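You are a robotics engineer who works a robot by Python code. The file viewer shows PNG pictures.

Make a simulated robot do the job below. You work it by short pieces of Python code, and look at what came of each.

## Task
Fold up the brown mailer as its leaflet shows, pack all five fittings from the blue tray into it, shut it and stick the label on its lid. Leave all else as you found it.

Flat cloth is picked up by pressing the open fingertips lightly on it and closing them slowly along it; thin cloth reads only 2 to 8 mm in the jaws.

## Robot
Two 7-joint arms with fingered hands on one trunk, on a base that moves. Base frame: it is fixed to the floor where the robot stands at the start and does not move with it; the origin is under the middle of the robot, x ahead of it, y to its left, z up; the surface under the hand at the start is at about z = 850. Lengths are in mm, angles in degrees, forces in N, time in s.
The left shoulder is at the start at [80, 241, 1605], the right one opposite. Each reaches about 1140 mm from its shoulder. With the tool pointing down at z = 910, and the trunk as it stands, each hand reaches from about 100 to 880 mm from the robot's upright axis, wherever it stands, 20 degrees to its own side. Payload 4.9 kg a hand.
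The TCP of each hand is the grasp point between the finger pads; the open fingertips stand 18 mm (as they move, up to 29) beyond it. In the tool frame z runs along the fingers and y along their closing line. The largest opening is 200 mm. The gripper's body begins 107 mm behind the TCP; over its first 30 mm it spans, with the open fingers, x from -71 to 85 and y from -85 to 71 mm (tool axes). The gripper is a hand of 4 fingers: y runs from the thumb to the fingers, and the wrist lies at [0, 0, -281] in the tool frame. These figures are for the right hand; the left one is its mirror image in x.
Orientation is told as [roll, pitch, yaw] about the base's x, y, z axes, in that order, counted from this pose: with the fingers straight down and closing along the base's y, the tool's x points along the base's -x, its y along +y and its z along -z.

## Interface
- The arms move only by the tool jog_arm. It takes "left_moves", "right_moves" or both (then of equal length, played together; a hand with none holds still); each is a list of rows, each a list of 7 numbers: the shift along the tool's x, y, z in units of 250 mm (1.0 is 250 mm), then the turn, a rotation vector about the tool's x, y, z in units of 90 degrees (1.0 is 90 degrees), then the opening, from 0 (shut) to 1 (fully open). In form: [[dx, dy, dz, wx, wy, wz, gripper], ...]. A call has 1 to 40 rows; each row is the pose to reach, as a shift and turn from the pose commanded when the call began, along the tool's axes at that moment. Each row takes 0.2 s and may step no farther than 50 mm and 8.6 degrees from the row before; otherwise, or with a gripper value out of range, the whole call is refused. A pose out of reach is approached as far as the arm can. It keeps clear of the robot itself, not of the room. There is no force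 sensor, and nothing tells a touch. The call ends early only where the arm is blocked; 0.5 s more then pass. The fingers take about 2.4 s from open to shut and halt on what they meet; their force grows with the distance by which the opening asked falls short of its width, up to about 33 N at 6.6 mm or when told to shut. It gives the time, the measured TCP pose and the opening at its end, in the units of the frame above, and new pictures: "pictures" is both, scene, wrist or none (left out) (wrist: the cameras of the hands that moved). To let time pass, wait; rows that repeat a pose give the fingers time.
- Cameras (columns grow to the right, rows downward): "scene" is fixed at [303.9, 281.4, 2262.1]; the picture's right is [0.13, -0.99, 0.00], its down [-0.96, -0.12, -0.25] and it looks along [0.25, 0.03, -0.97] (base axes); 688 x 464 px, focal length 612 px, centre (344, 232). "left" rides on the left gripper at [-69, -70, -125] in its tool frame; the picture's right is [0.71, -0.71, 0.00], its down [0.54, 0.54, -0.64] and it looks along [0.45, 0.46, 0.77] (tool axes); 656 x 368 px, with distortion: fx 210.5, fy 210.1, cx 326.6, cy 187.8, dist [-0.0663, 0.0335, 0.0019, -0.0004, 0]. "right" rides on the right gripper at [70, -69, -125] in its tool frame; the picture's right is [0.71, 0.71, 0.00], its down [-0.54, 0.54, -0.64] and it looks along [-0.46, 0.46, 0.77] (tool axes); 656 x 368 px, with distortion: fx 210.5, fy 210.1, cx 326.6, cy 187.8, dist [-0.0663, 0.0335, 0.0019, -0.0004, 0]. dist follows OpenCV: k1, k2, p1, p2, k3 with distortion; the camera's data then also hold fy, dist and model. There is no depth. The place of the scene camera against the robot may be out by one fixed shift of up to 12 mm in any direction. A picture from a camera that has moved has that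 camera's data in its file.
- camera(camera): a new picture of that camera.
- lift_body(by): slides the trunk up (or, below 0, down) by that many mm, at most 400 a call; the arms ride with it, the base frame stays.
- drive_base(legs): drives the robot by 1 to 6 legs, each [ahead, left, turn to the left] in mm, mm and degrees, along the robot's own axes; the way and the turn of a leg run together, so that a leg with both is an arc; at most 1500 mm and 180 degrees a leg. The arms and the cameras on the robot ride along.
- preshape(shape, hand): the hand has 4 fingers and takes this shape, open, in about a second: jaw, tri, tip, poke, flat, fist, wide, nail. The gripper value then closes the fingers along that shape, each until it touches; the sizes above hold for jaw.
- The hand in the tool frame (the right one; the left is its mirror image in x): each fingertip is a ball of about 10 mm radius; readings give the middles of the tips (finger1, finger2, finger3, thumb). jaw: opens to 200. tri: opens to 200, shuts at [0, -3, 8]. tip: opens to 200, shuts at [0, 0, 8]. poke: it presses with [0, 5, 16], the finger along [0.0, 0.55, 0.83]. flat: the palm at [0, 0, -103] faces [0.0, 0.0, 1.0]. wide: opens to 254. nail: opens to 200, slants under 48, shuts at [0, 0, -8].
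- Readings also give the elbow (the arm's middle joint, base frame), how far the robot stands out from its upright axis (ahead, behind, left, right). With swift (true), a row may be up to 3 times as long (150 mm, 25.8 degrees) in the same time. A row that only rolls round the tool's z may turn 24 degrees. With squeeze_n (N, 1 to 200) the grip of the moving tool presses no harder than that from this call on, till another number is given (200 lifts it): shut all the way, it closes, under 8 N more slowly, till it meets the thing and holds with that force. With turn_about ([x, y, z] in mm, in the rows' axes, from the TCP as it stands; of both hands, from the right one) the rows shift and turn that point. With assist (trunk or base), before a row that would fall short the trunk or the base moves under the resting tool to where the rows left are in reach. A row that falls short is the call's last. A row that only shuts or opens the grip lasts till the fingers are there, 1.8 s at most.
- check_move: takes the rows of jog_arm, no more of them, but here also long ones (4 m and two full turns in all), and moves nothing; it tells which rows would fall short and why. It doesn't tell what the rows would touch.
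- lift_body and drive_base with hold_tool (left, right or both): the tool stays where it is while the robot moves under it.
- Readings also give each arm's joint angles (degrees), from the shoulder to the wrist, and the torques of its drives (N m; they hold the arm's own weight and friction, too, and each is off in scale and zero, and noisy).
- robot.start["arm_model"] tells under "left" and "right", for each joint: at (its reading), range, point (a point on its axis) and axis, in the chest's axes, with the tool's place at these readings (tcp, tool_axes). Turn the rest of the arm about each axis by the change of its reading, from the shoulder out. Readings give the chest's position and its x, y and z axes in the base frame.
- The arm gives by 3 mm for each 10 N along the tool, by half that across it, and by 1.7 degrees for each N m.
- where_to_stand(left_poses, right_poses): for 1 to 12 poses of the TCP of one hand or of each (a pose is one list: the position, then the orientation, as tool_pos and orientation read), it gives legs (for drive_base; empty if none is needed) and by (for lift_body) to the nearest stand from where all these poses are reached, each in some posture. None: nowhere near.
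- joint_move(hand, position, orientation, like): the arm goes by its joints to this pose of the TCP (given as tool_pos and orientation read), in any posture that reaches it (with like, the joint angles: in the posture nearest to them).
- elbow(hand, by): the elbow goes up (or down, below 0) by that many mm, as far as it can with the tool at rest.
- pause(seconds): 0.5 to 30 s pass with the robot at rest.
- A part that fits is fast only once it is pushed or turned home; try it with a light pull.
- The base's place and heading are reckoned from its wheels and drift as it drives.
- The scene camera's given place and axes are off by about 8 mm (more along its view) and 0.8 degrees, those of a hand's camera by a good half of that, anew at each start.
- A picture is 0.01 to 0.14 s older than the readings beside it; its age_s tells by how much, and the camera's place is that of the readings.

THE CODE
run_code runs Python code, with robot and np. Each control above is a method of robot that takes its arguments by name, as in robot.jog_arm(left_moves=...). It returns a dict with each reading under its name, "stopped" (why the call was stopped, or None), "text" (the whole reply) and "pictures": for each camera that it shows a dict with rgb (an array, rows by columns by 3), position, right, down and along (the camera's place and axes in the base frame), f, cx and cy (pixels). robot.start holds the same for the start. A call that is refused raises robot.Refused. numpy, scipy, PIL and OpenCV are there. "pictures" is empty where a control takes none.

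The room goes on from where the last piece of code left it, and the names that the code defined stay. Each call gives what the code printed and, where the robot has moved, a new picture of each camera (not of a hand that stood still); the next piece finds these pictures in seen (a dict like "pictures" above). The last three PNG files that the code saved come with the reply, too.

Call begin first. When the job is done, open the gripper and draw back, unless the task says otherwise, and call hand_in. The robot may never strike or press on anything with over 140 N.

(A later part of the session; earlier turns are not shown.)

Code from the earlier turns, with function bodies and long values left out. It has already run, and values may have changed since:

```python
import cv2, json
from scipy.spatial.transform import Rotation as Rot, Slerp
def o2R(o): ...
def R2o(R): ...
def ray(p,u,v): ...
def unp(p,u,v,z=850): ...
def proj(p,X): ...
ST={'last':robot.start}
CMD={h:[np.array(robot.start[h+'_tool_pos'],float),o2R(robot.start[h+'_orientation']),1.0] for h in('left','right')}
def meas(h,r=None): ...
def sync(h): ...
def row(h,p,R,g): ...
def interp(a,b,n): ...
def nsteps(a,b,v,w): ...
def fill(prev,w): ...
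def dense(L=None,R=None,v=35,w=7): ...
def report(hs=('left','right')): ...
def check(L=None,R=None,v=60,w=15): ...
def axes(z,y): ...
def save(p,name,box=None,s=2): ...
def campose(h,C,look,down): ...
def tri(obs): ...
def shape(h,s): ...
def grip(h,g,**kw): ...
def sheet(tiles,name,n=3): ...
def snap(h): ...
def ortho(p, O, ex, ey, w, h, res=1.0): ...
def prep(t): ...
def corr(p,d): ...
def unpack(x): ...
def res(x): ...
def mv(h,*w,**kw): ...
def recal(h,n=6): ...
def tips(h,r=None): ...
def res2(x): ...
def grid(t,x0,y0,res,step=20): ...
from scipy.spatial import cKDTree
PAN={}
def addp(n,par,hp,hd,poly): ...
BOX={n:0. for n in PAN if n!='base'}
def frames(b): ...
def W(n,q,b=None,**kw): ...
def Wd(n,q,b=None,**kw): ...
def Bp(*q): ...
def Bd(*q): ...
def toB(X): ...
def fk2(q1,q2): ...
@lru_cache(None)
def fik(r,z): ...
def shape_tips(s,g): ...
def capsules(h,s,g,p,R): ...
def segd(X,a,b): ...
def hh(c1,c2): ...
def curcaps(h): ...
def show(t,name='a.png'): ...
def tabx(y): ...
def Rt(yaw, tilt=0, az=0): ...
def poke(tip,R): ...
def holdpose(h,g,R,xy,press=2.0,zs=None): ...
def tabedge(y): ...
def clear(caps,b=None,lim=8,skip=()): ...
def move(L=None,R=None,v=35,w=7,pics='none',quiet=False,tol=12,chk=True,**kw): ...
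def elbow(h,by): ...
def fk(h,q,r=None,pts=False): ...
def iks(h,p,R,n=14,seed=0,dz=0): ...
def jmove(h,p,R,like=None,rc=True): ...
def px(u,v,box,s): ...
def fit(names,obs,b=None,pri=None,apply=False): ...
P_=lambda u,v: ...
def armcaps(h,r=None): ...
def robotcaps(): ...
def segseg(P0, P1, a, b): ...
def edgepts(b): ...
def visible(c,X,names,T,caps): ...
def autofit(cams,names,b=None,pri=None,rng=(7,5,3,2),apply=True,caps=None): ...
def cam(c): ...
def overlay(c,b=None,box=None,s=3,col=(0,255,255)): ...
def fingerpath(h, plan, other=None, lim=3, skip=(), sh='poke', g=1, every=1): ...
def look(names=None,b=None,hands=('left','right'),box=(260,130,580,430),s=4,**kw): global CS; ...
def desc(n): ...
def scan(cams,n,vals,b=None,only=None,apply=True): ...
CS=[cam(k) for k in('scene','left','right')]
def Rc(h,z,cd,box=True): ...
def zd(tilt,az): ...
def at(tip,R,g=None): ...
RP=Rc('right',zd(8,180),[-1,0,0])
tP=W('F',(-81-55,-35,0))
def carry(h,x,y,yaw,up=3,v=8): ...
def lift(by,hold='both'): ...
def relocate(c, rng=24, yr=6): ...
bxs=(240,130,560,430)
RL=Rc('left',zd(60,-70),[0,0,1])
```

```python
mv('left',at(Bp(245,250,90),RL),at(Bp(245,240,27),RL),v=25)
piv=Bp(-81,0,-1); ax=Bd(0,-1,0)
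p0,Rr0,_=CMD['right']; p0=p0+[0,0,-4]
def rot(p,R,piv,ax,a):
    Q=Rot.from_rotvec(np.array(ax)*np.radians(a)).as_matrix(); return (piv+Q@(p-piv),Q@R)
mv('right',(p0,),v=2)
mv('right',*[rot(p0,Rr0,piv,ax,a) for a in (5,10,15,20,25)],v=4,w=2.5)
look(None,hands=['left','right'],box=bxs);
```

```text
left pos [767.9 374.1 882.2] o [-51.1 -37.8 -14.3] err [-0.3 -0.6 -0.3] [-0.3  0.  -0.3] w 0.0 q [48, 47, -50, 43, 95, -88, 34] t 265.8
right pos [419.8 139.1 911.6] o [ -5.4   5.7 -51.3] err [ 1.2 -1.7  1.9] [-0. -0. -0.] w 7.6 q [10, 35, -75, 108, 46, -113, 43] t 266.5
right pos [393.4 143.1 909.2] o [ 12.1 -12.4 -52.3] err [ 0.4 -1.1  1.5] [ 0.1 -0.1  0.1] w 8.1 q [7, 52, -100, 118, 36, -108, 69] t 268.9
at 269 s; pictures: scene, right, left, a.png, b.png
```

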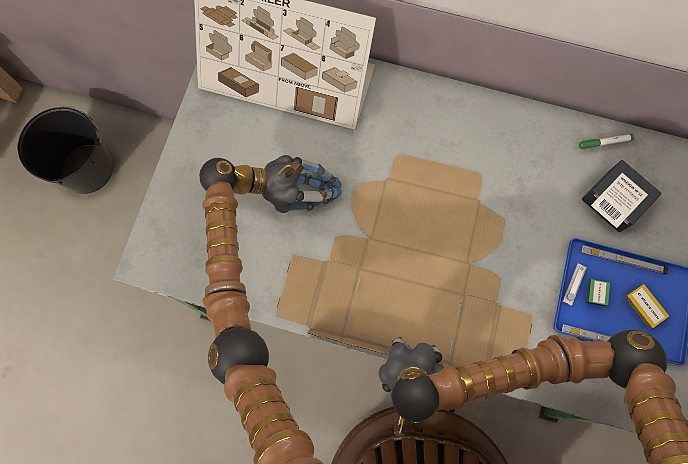

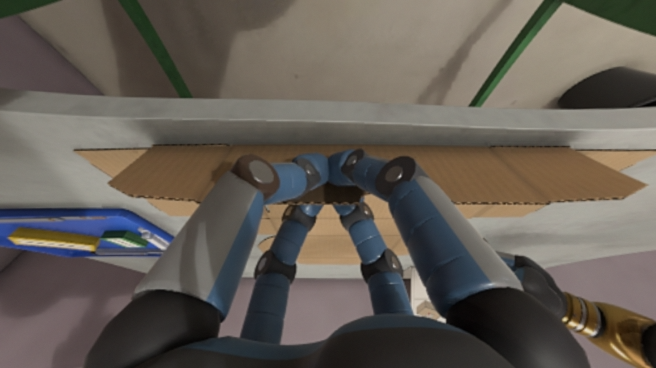

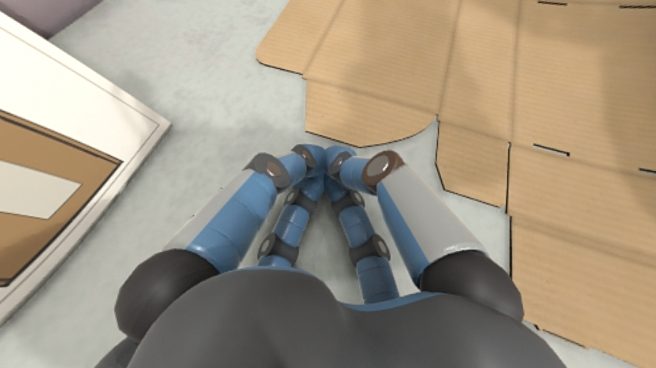

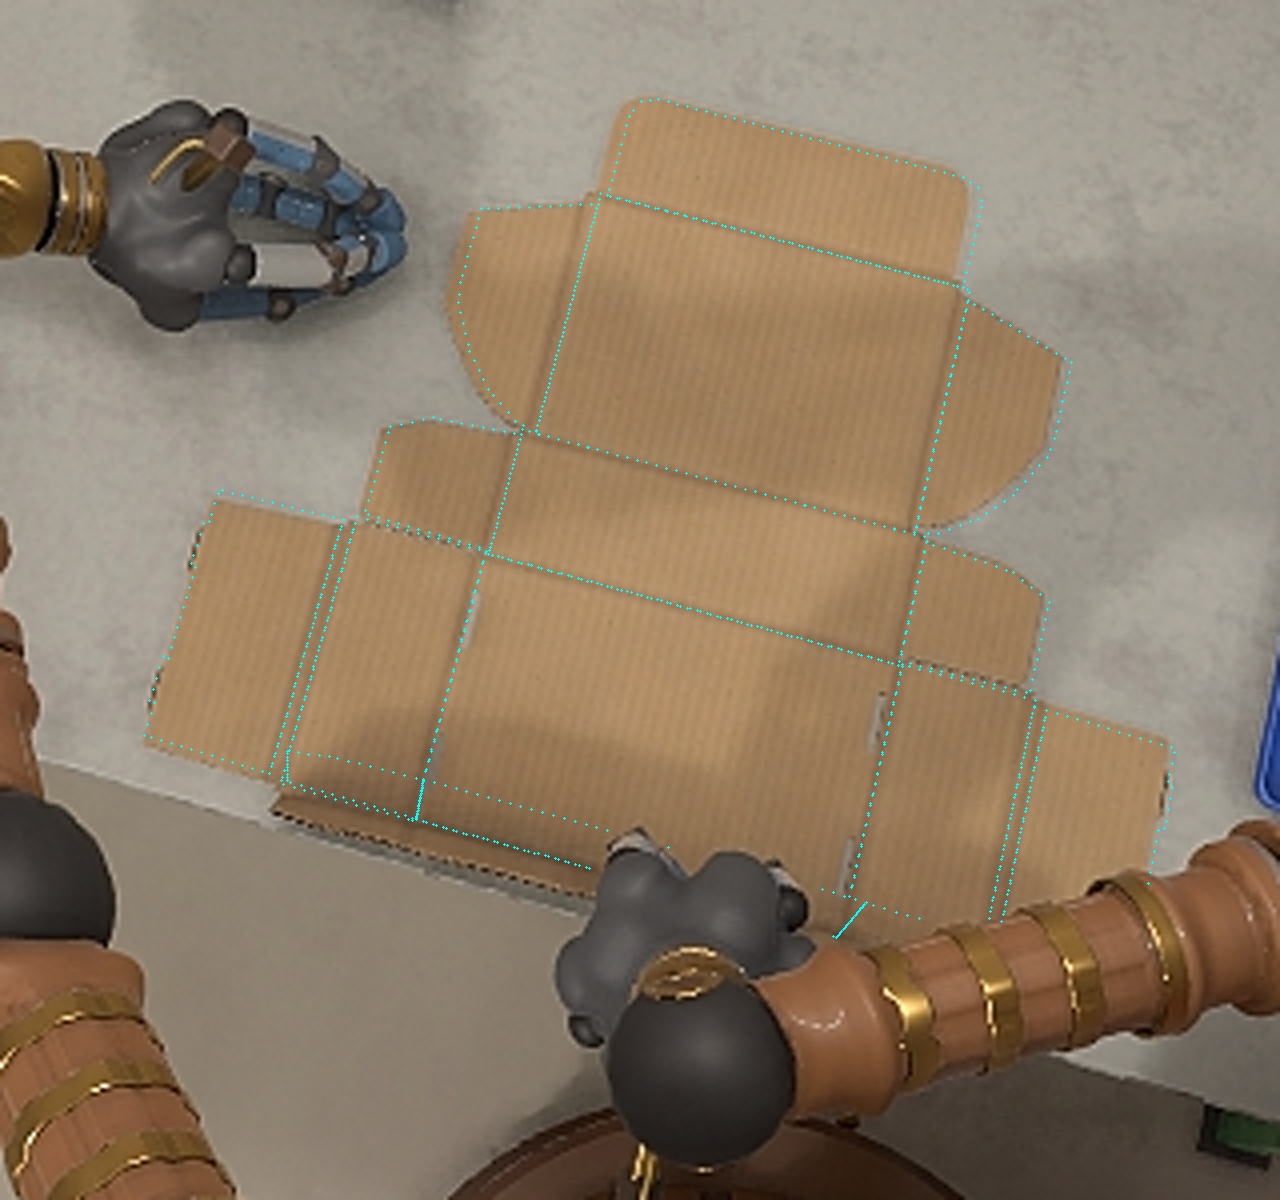

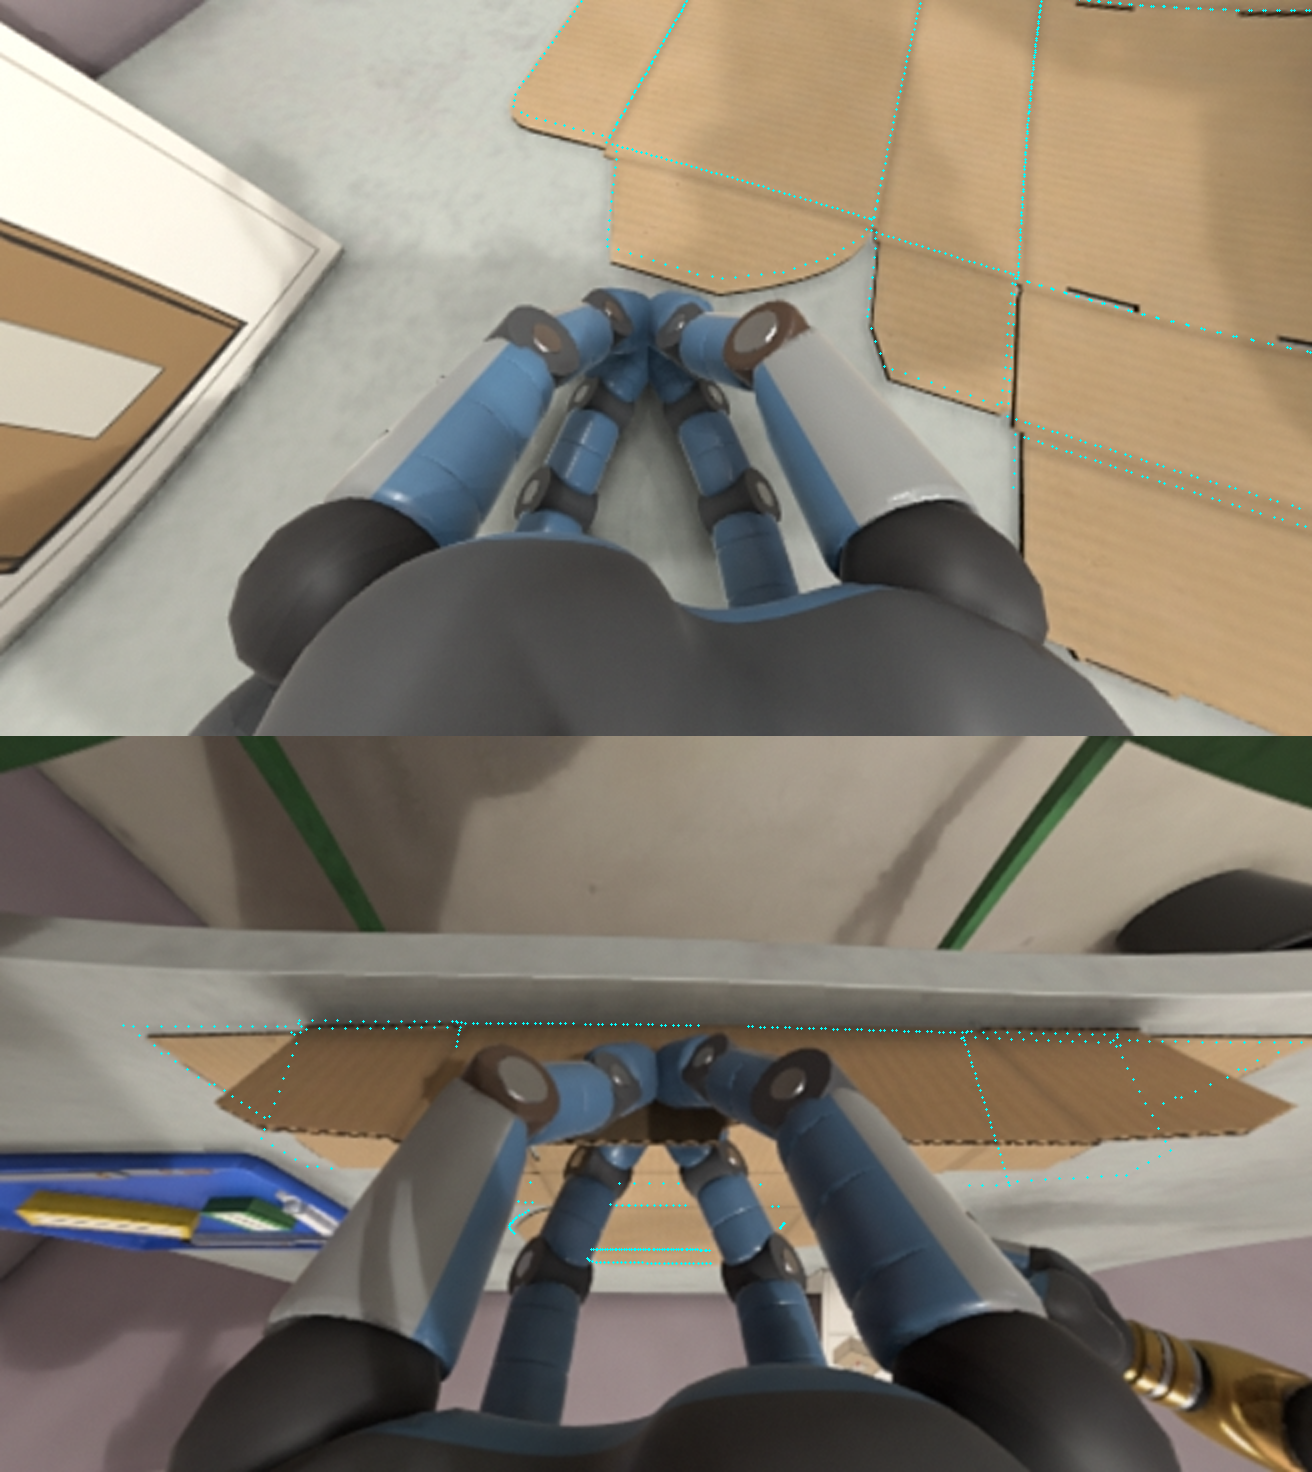

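```python
mv('right',*[rot(p0,Rr0,piv,ax,a) for a in (20,15,10)],v=4,w=2.5)
p1,R1,_=CMD['right']
def up(H): return (p1+Bd(470-np.sqrt(470**2-H**2),0,H),R1)
check(R=[up(H) for H in (50,100,150)])
```

```text
right pos [410.4 142.4 912.7] o [  1.6  -1.4 -51.2] err [2.1 0.2 2.4] [ 0.2  0.  -0.1] w 8.0 q [11, 53, -95, 114, 52, -100, 62] t 270.5
every row is in reach
right fingertips at the last pose, as now bent (base frame): [[427.0, 147.0, 1053.0], [444.0, 145.0, 1053.0], [442.0, 129.0, 1053.0], [425.0, 131.0, 1053.0]]
at 271 s; pictures: scene, right
```

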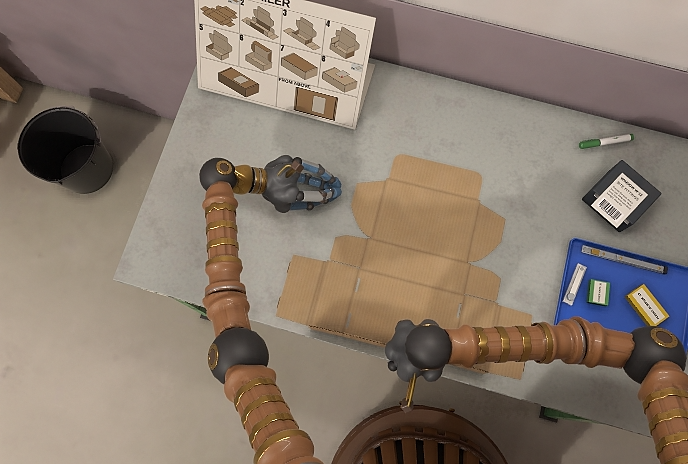

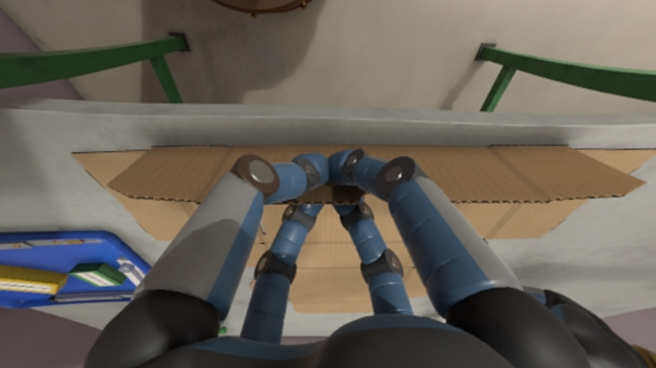

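```python
mv('right',*[up(H) for H in (30,60,90,120,150)],v=12)
a=np.degrees(np.arcsin(146/470)); cc=Bp(388,0,0)-Bd(388*np.cos(np.radians(a)),0,-388*np.sin(np.radians(a)))
bt=look(['x','y','z','yaw','ry','rx','F','B','LID','TUCK','SL','SR'],{'x':cc[0],'y':cc[1],'z':cc[2]-5,'ry':a+3,'B':4,'LID':3,'F':75},hands=['left','right'],box=bxs,apply=False,rng=(12,9,7,5,3,2));
```

```text
right pos [ 433.9  139.1 1060.8] o [  1.4  -1.3 -51.1] err [1.3 0.2 0.5] [ 0.2  0.2 -0.1] w 7.6 q [8, 75, -90, 118, 75, -98, 70] t 273.9
{'x': '508.3±0.3', 'y': '164.1±0.6', 'z': '976.1±0.7', 'yaw': '-6.9±0.1', 'ry': '18.7±0.4', 'rx': '-0.6±0.2', 'F': '78.1±0.6', 'B': '0.6±1.4', 'LID': '0.2±1.8', 'TUCK': '0.5±2.0', 'SL': '0.8±0.4', 'SR': '-0.1±0.5'} n [372, 68, 244] med 0.48
at 274 s; pictures: scene, right, a.png, b.png
```

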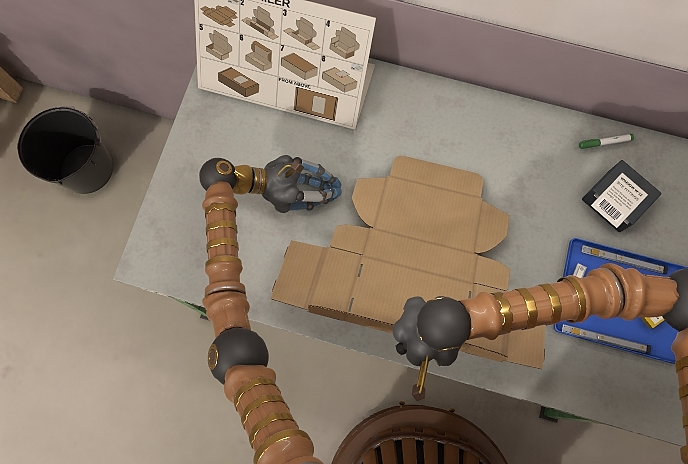

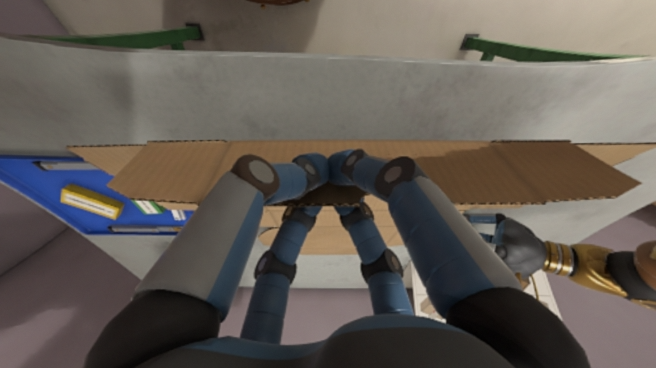

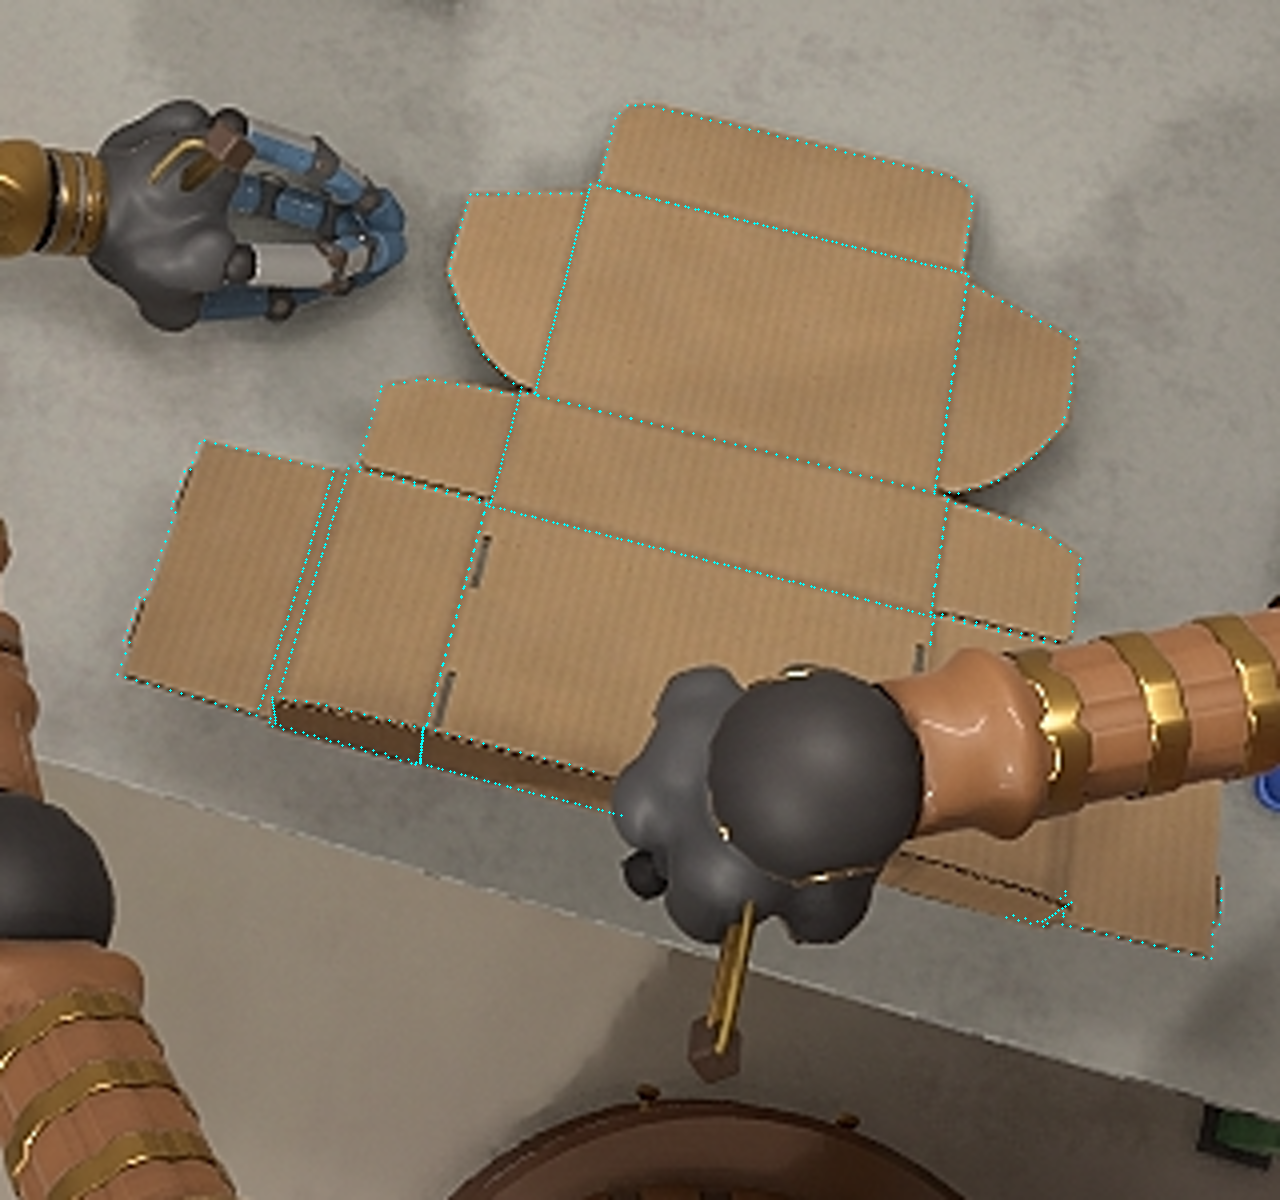

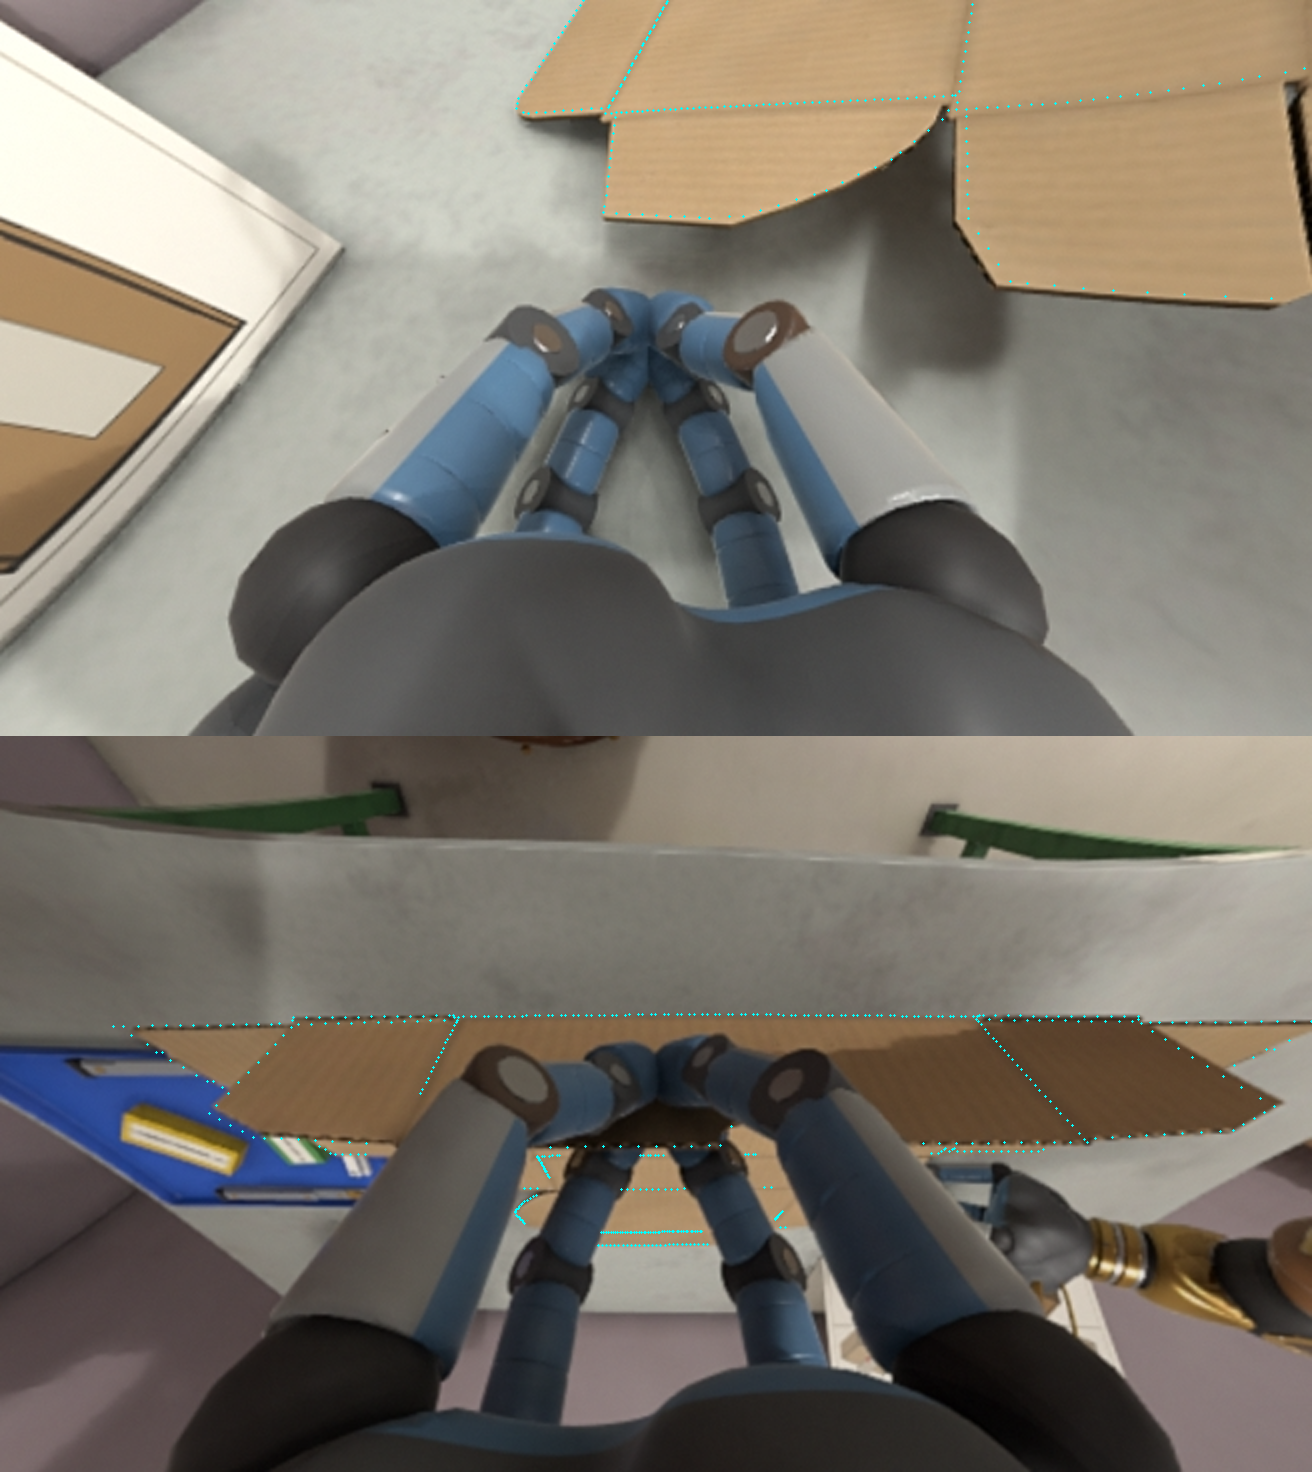

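```python
B0=dict(BOX); B0.update(yaw=-6.9,y=164.1,x=493.5); BOX.update(B0)
for y in (200,180,165,150): print(y,clear(capsules('left','jaw',0,*at(Bp(232,y,22),RL)[:2]),bt,lim=6))
mv('left',at(Bp(232,240,23),RL),at(Bp(232,165,23),RL),v=10)
mv('right',*[up(H) for H in (120,90,60,30)],(p1+Bd(3,0,3),R1),v=8)
bt=look(['x','y','z','yaw','ry','rx','F','B','LID','WL'],{'z':851.5+13,'ry':-9,'F':100},hands=['left','right'],box=bxs,apply=False,rng=(12,9,7,5,3,2));
```

```text
200 {'f2b/table': 5.0, 'f2tip/table': 5.0, 'f3b/table': 5.0, 'f3tip/table': 5.0}
180 {'f1b/WL': -6.7, 'f1tip/WL': -8.0, 'thb/WL': -2.2, 'thtip/WL': -0.9, 'f2b/table': 5.0, 'f2tip/table': 5.0, 'f3b/table': 5.0, 'f3tip/table': 5.0}
165 {'f1b/WL': -9.0, 'f1tip/WL': -9.6, 'thb/WL': -10.0, 'thtip/WL': -0.9, 'f2b/table': 5.0, 'f2tip/table': 5.0, 'f3b/table': 5.0, 'f3tip/table': 5.0}
150 {'f1b/WL': -9.1, 'f1tip/WL': -9.6, 'tha/WL': 2.0, 'thb/WL': -10.0, 'thtip/WL': -0.7, 'f2b/table': 5.0, 'f2tip/table': 5.0, 'f3b/table': 5.0, 'f3tip/table': 5.0}
left pos [741.2 306.2 878.6] o [-50.7 -37.5 -14.2] err [-1.  -0.6  0.1] [0.1 0.2 0.1] w 0.0 q [53, 38, -53, 61, 90, -85, 44] t 276.3
right pos [413.6 141.7 913. ] o [  1.3  -1.4 -51.2] err [ 2.3 -0.1 -0.3] [ 0.   0.2 -0.2] w 7.6 q [9, 66, -103, 113, 61, -89, 69] t 280.7
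{'x': '497.3±0.3', 'y': '157.2±0.5', 'z': '861.4±0.3', 'yaw': '-11.9±0.1', 'ry': '-5.3±0.3', 'rx': '0.5±0.1', 'F': '96.2±0.7', 'B': '0.8±2.0', 'LID': '2.4±2.7', 'WL': '-3.8±2.4'} n [370, 35, 224] med 0.45
at 281 s; pictures: scene, right, left, a.png, b.png
```

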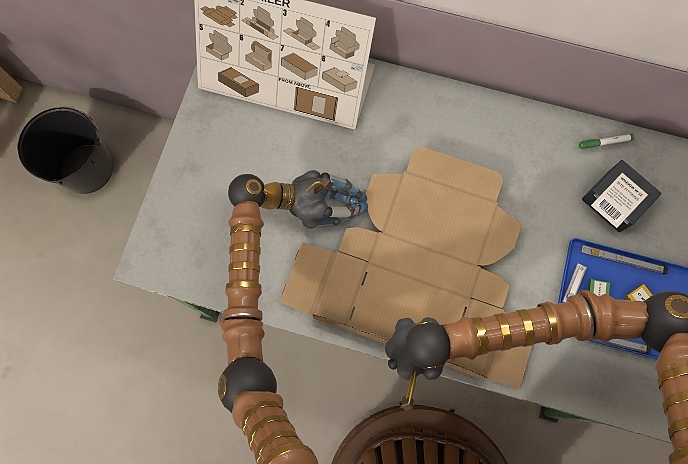

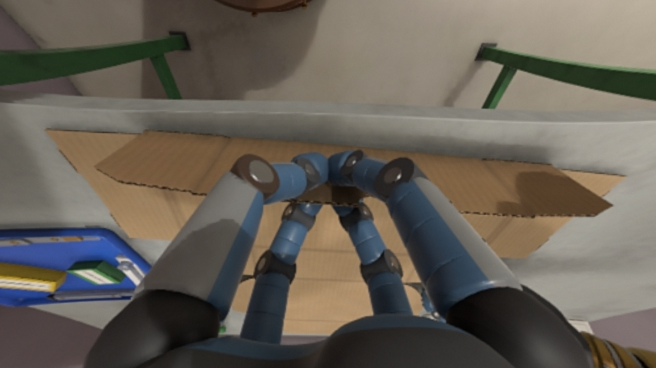

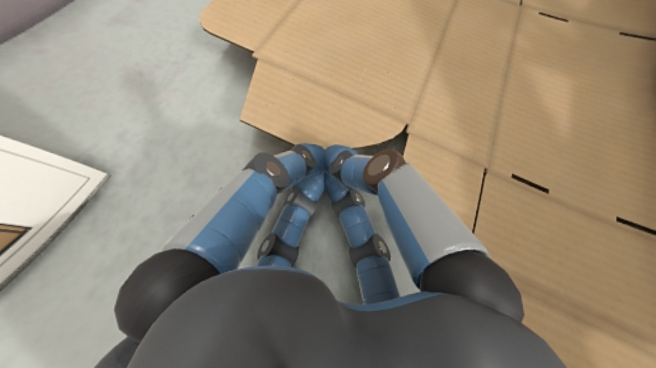

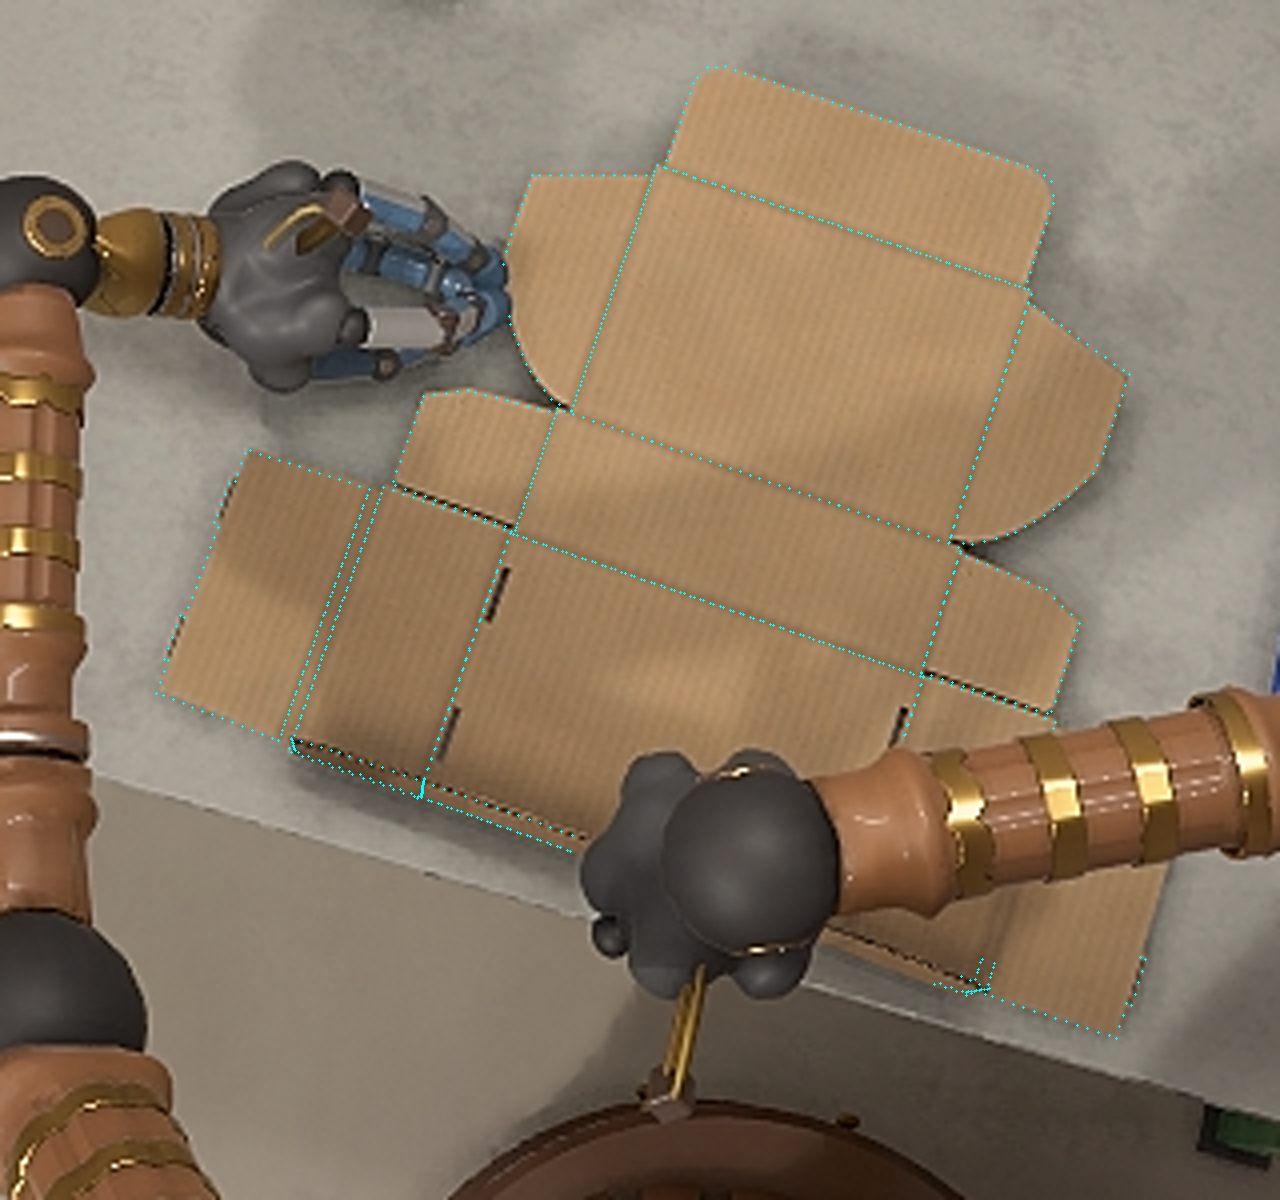

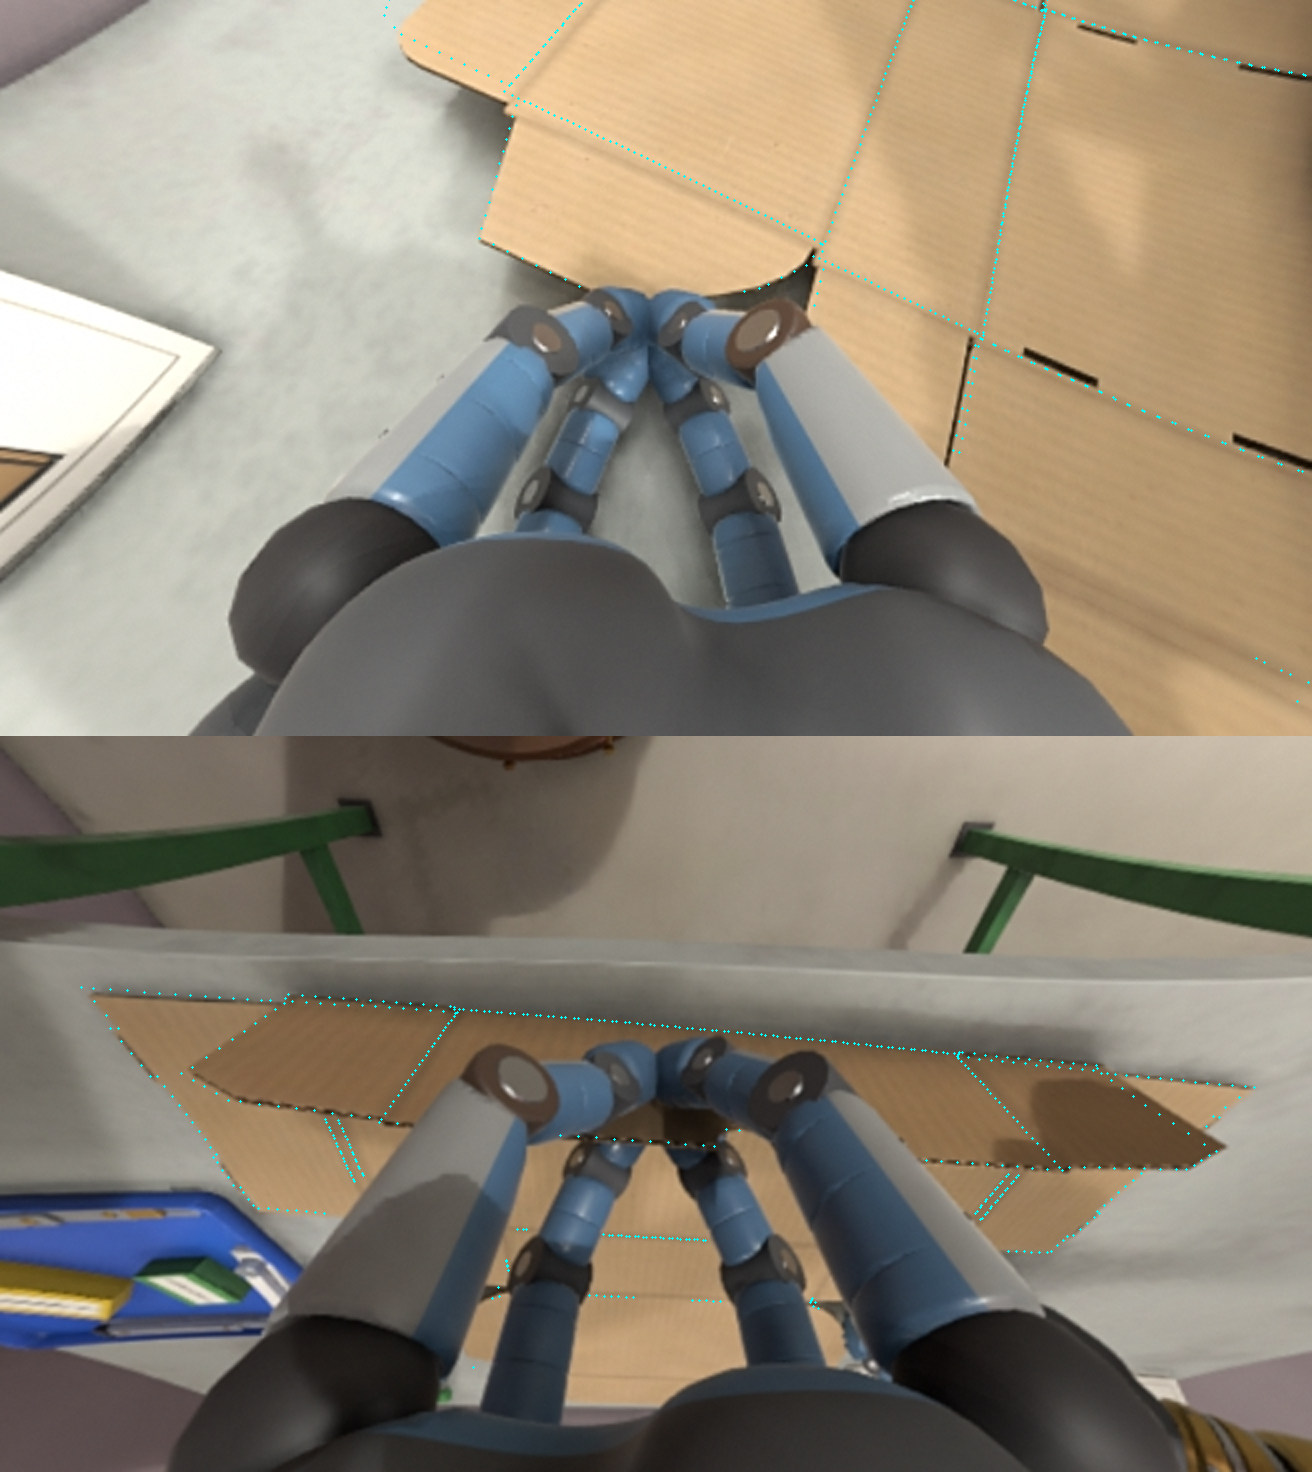

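```python
mv('right',*[up(H) for H in (30,60,90,120,150)],v=12)
mv('left',at(Bp(232,250,45),RL,0.3),v=15)
a=18.7; cc=Bp(388,0,0)-Bd(388*np.cos(np.radians(a)),0,-388*np.sin(np.radians(a)))
bt=look(['x','y','z','yaw','ry','rx','F'],{'x':cc[0],'y':cc[1]-5,'z':976,'ry':a,'F':78,'yaw':-10},hands=['left','right'],box=bxs,apply=False,rng=(12,9,7,5,3,2));
import itertools
def minclear(caps,b,names):
    T=frames(b); X=np.vstack([PAN[n]['pts'][::3]@T[n][0].T+T[n][1] for n in names]); tr=cKDTree(X)
    S=np.vstack([np.linspace(a,e,6) for n,a,e,r in caps]); rr=np.repeat([r for n,a,e,r in caps],6); d=tr.query(S)[0]-rr-1; k=d.argmin(); return d[k],caps[k//6][0]
b118={**BOX,'B':117,'F':92}; T=frames(b118)
X=np.vstack([PAN[n]['pts'][::2]@T[n][0].T+T[n][1] for n in ['F','eFR','eFL','B','eBR','eBL','LID','WR','WL','TUCK']]); tr=cKDTree(X); out=[]
for g in (0.1,0.25):
  for tilt in (10,20,30,40,50):
    for az in (0,30,50,70,90):
      R=Rc('right',zd(tilt,az),-zd(90,az)*[1,1,0] if False else zd(90,az+90))
      caps0=capsules('right','jaw',g,np.zeros(3),R); S=np.vstack([np.linspace(a,e,6) for n,a,e,r in caps0]); rr=np.repeat([r for n,a,e,r in caps0],6)
      for x in range(-40,41,10):
        for y in (-110,-80,-50,0):
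          p=holdpose('right',g,R,(x,y),0,853); d=tr.query(S+p)[0]-rr-1; k=d.argmin(); out.append((round(d[k],1),caps0[k//6][0],g,tilt,az,x,y))
for o in sorted(out,reverse=True)[:25]: print(o)
```

```text
right pos [ 434.5  139.  1061.1] o [  1.1  -1.5 -51.1] err [ 1.8 -0.2  0.8] [-0.2  0.3 -0.1] w 7.4 q [8, 76, -90, 118, 75, -98, 70] t 284.1
left pos [751.2 391.5 900.8] o [-50.8 -37.8 -14.3] err [-1.2  0.3  0.3] [-0.  -0.  -0.1] w 54.9 q [52, 46, -50, 50, 93, -90, 37] t 285.8
{'x': '511.4±0.3', 'y': '160.7±0.5', 'z': '972.1±0.4', 'yaw': '-9.1±0.1', 'ry': '17.5±0.1', 'rx': '-1.8±0.1', 'F': '78.3±0.6'} n [373, 116, 203] med 0.64
(np.float64(-6.5), 'palm', 0.1, 40, 0, 20, 0)
(np.float64(-6.5), 'palm', 0.1, 40, 0, 20, -50)
(np.float64(-6.5), 'palm', 0.1, 40, 0, 20, -80)
(np.float64(-6.5), 'palm', 0.1, 40, 0, 20, -110)
(np.float64(-7.2), 'thb', 0.1, 50, 50, -30, -110)
(np.float64(-7.3), 'thb', 0.25, 40, 30, -20, 0)
(np.float64(-7.4), 'thb', 0.25, 40, 30, -20, -50)
(np.float64(-7.4), 'thb', 0.25, 40, 30, -20, -80)
(np.float64(-7.4), 'thb', 0.25, 40, 30, -20, -110)
(np.float64(-7.4), 'tha', 0.1, 50, 0, 0, -50)
(np.float64(-7.4), 'tha', 0.1, 50, 0, 0, -80)
(np.float64(-7.4), 'tha', 0.1, 50, 0, 0, -110)
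(np.float64(-7.4), 'f3a', 0.1, 50, 0, 0, 0)
(np.float64(-7.4), 'f3a', 0.1, 50, 0, -10, -50)
(np.float64(-7.4), 'f3a', 0.1, 50, 0, -10, -80)
(np.float64(-7.4), 'f3a', 0.1, 50, 0, -10, -110)
(np.float64(-7.5), 'thb', 0.1, 40, 50, -30, -50)
(np.float64(-7.5), 'thb', 0.1, 40, 50, -30, -80)
(np.float64(-7.5), 'thb', 0.1, 40, 50, -30, -110)
(np.float64(-7.5), 'tha', 0.1, 50, 0, -10, 0)
(np.float64(-7.5), 'tha', 0.1, 40, 0, 10, -50)
(np.float64(-7.5), 'tha', 0.1, 40, 0, 10, -80)
(np.float64(-7.5), 'tha', 0.1, 40, 0, 10, -110)
(np.float64(-7.5), 'f3a', 0.1, 40, 0, 10, 0)
(np.float64(-7.6), 'thb', 0.1, 40, 70, -40, -110)
at 286 s; pictures: scene, right, left, a.png, b.png
```

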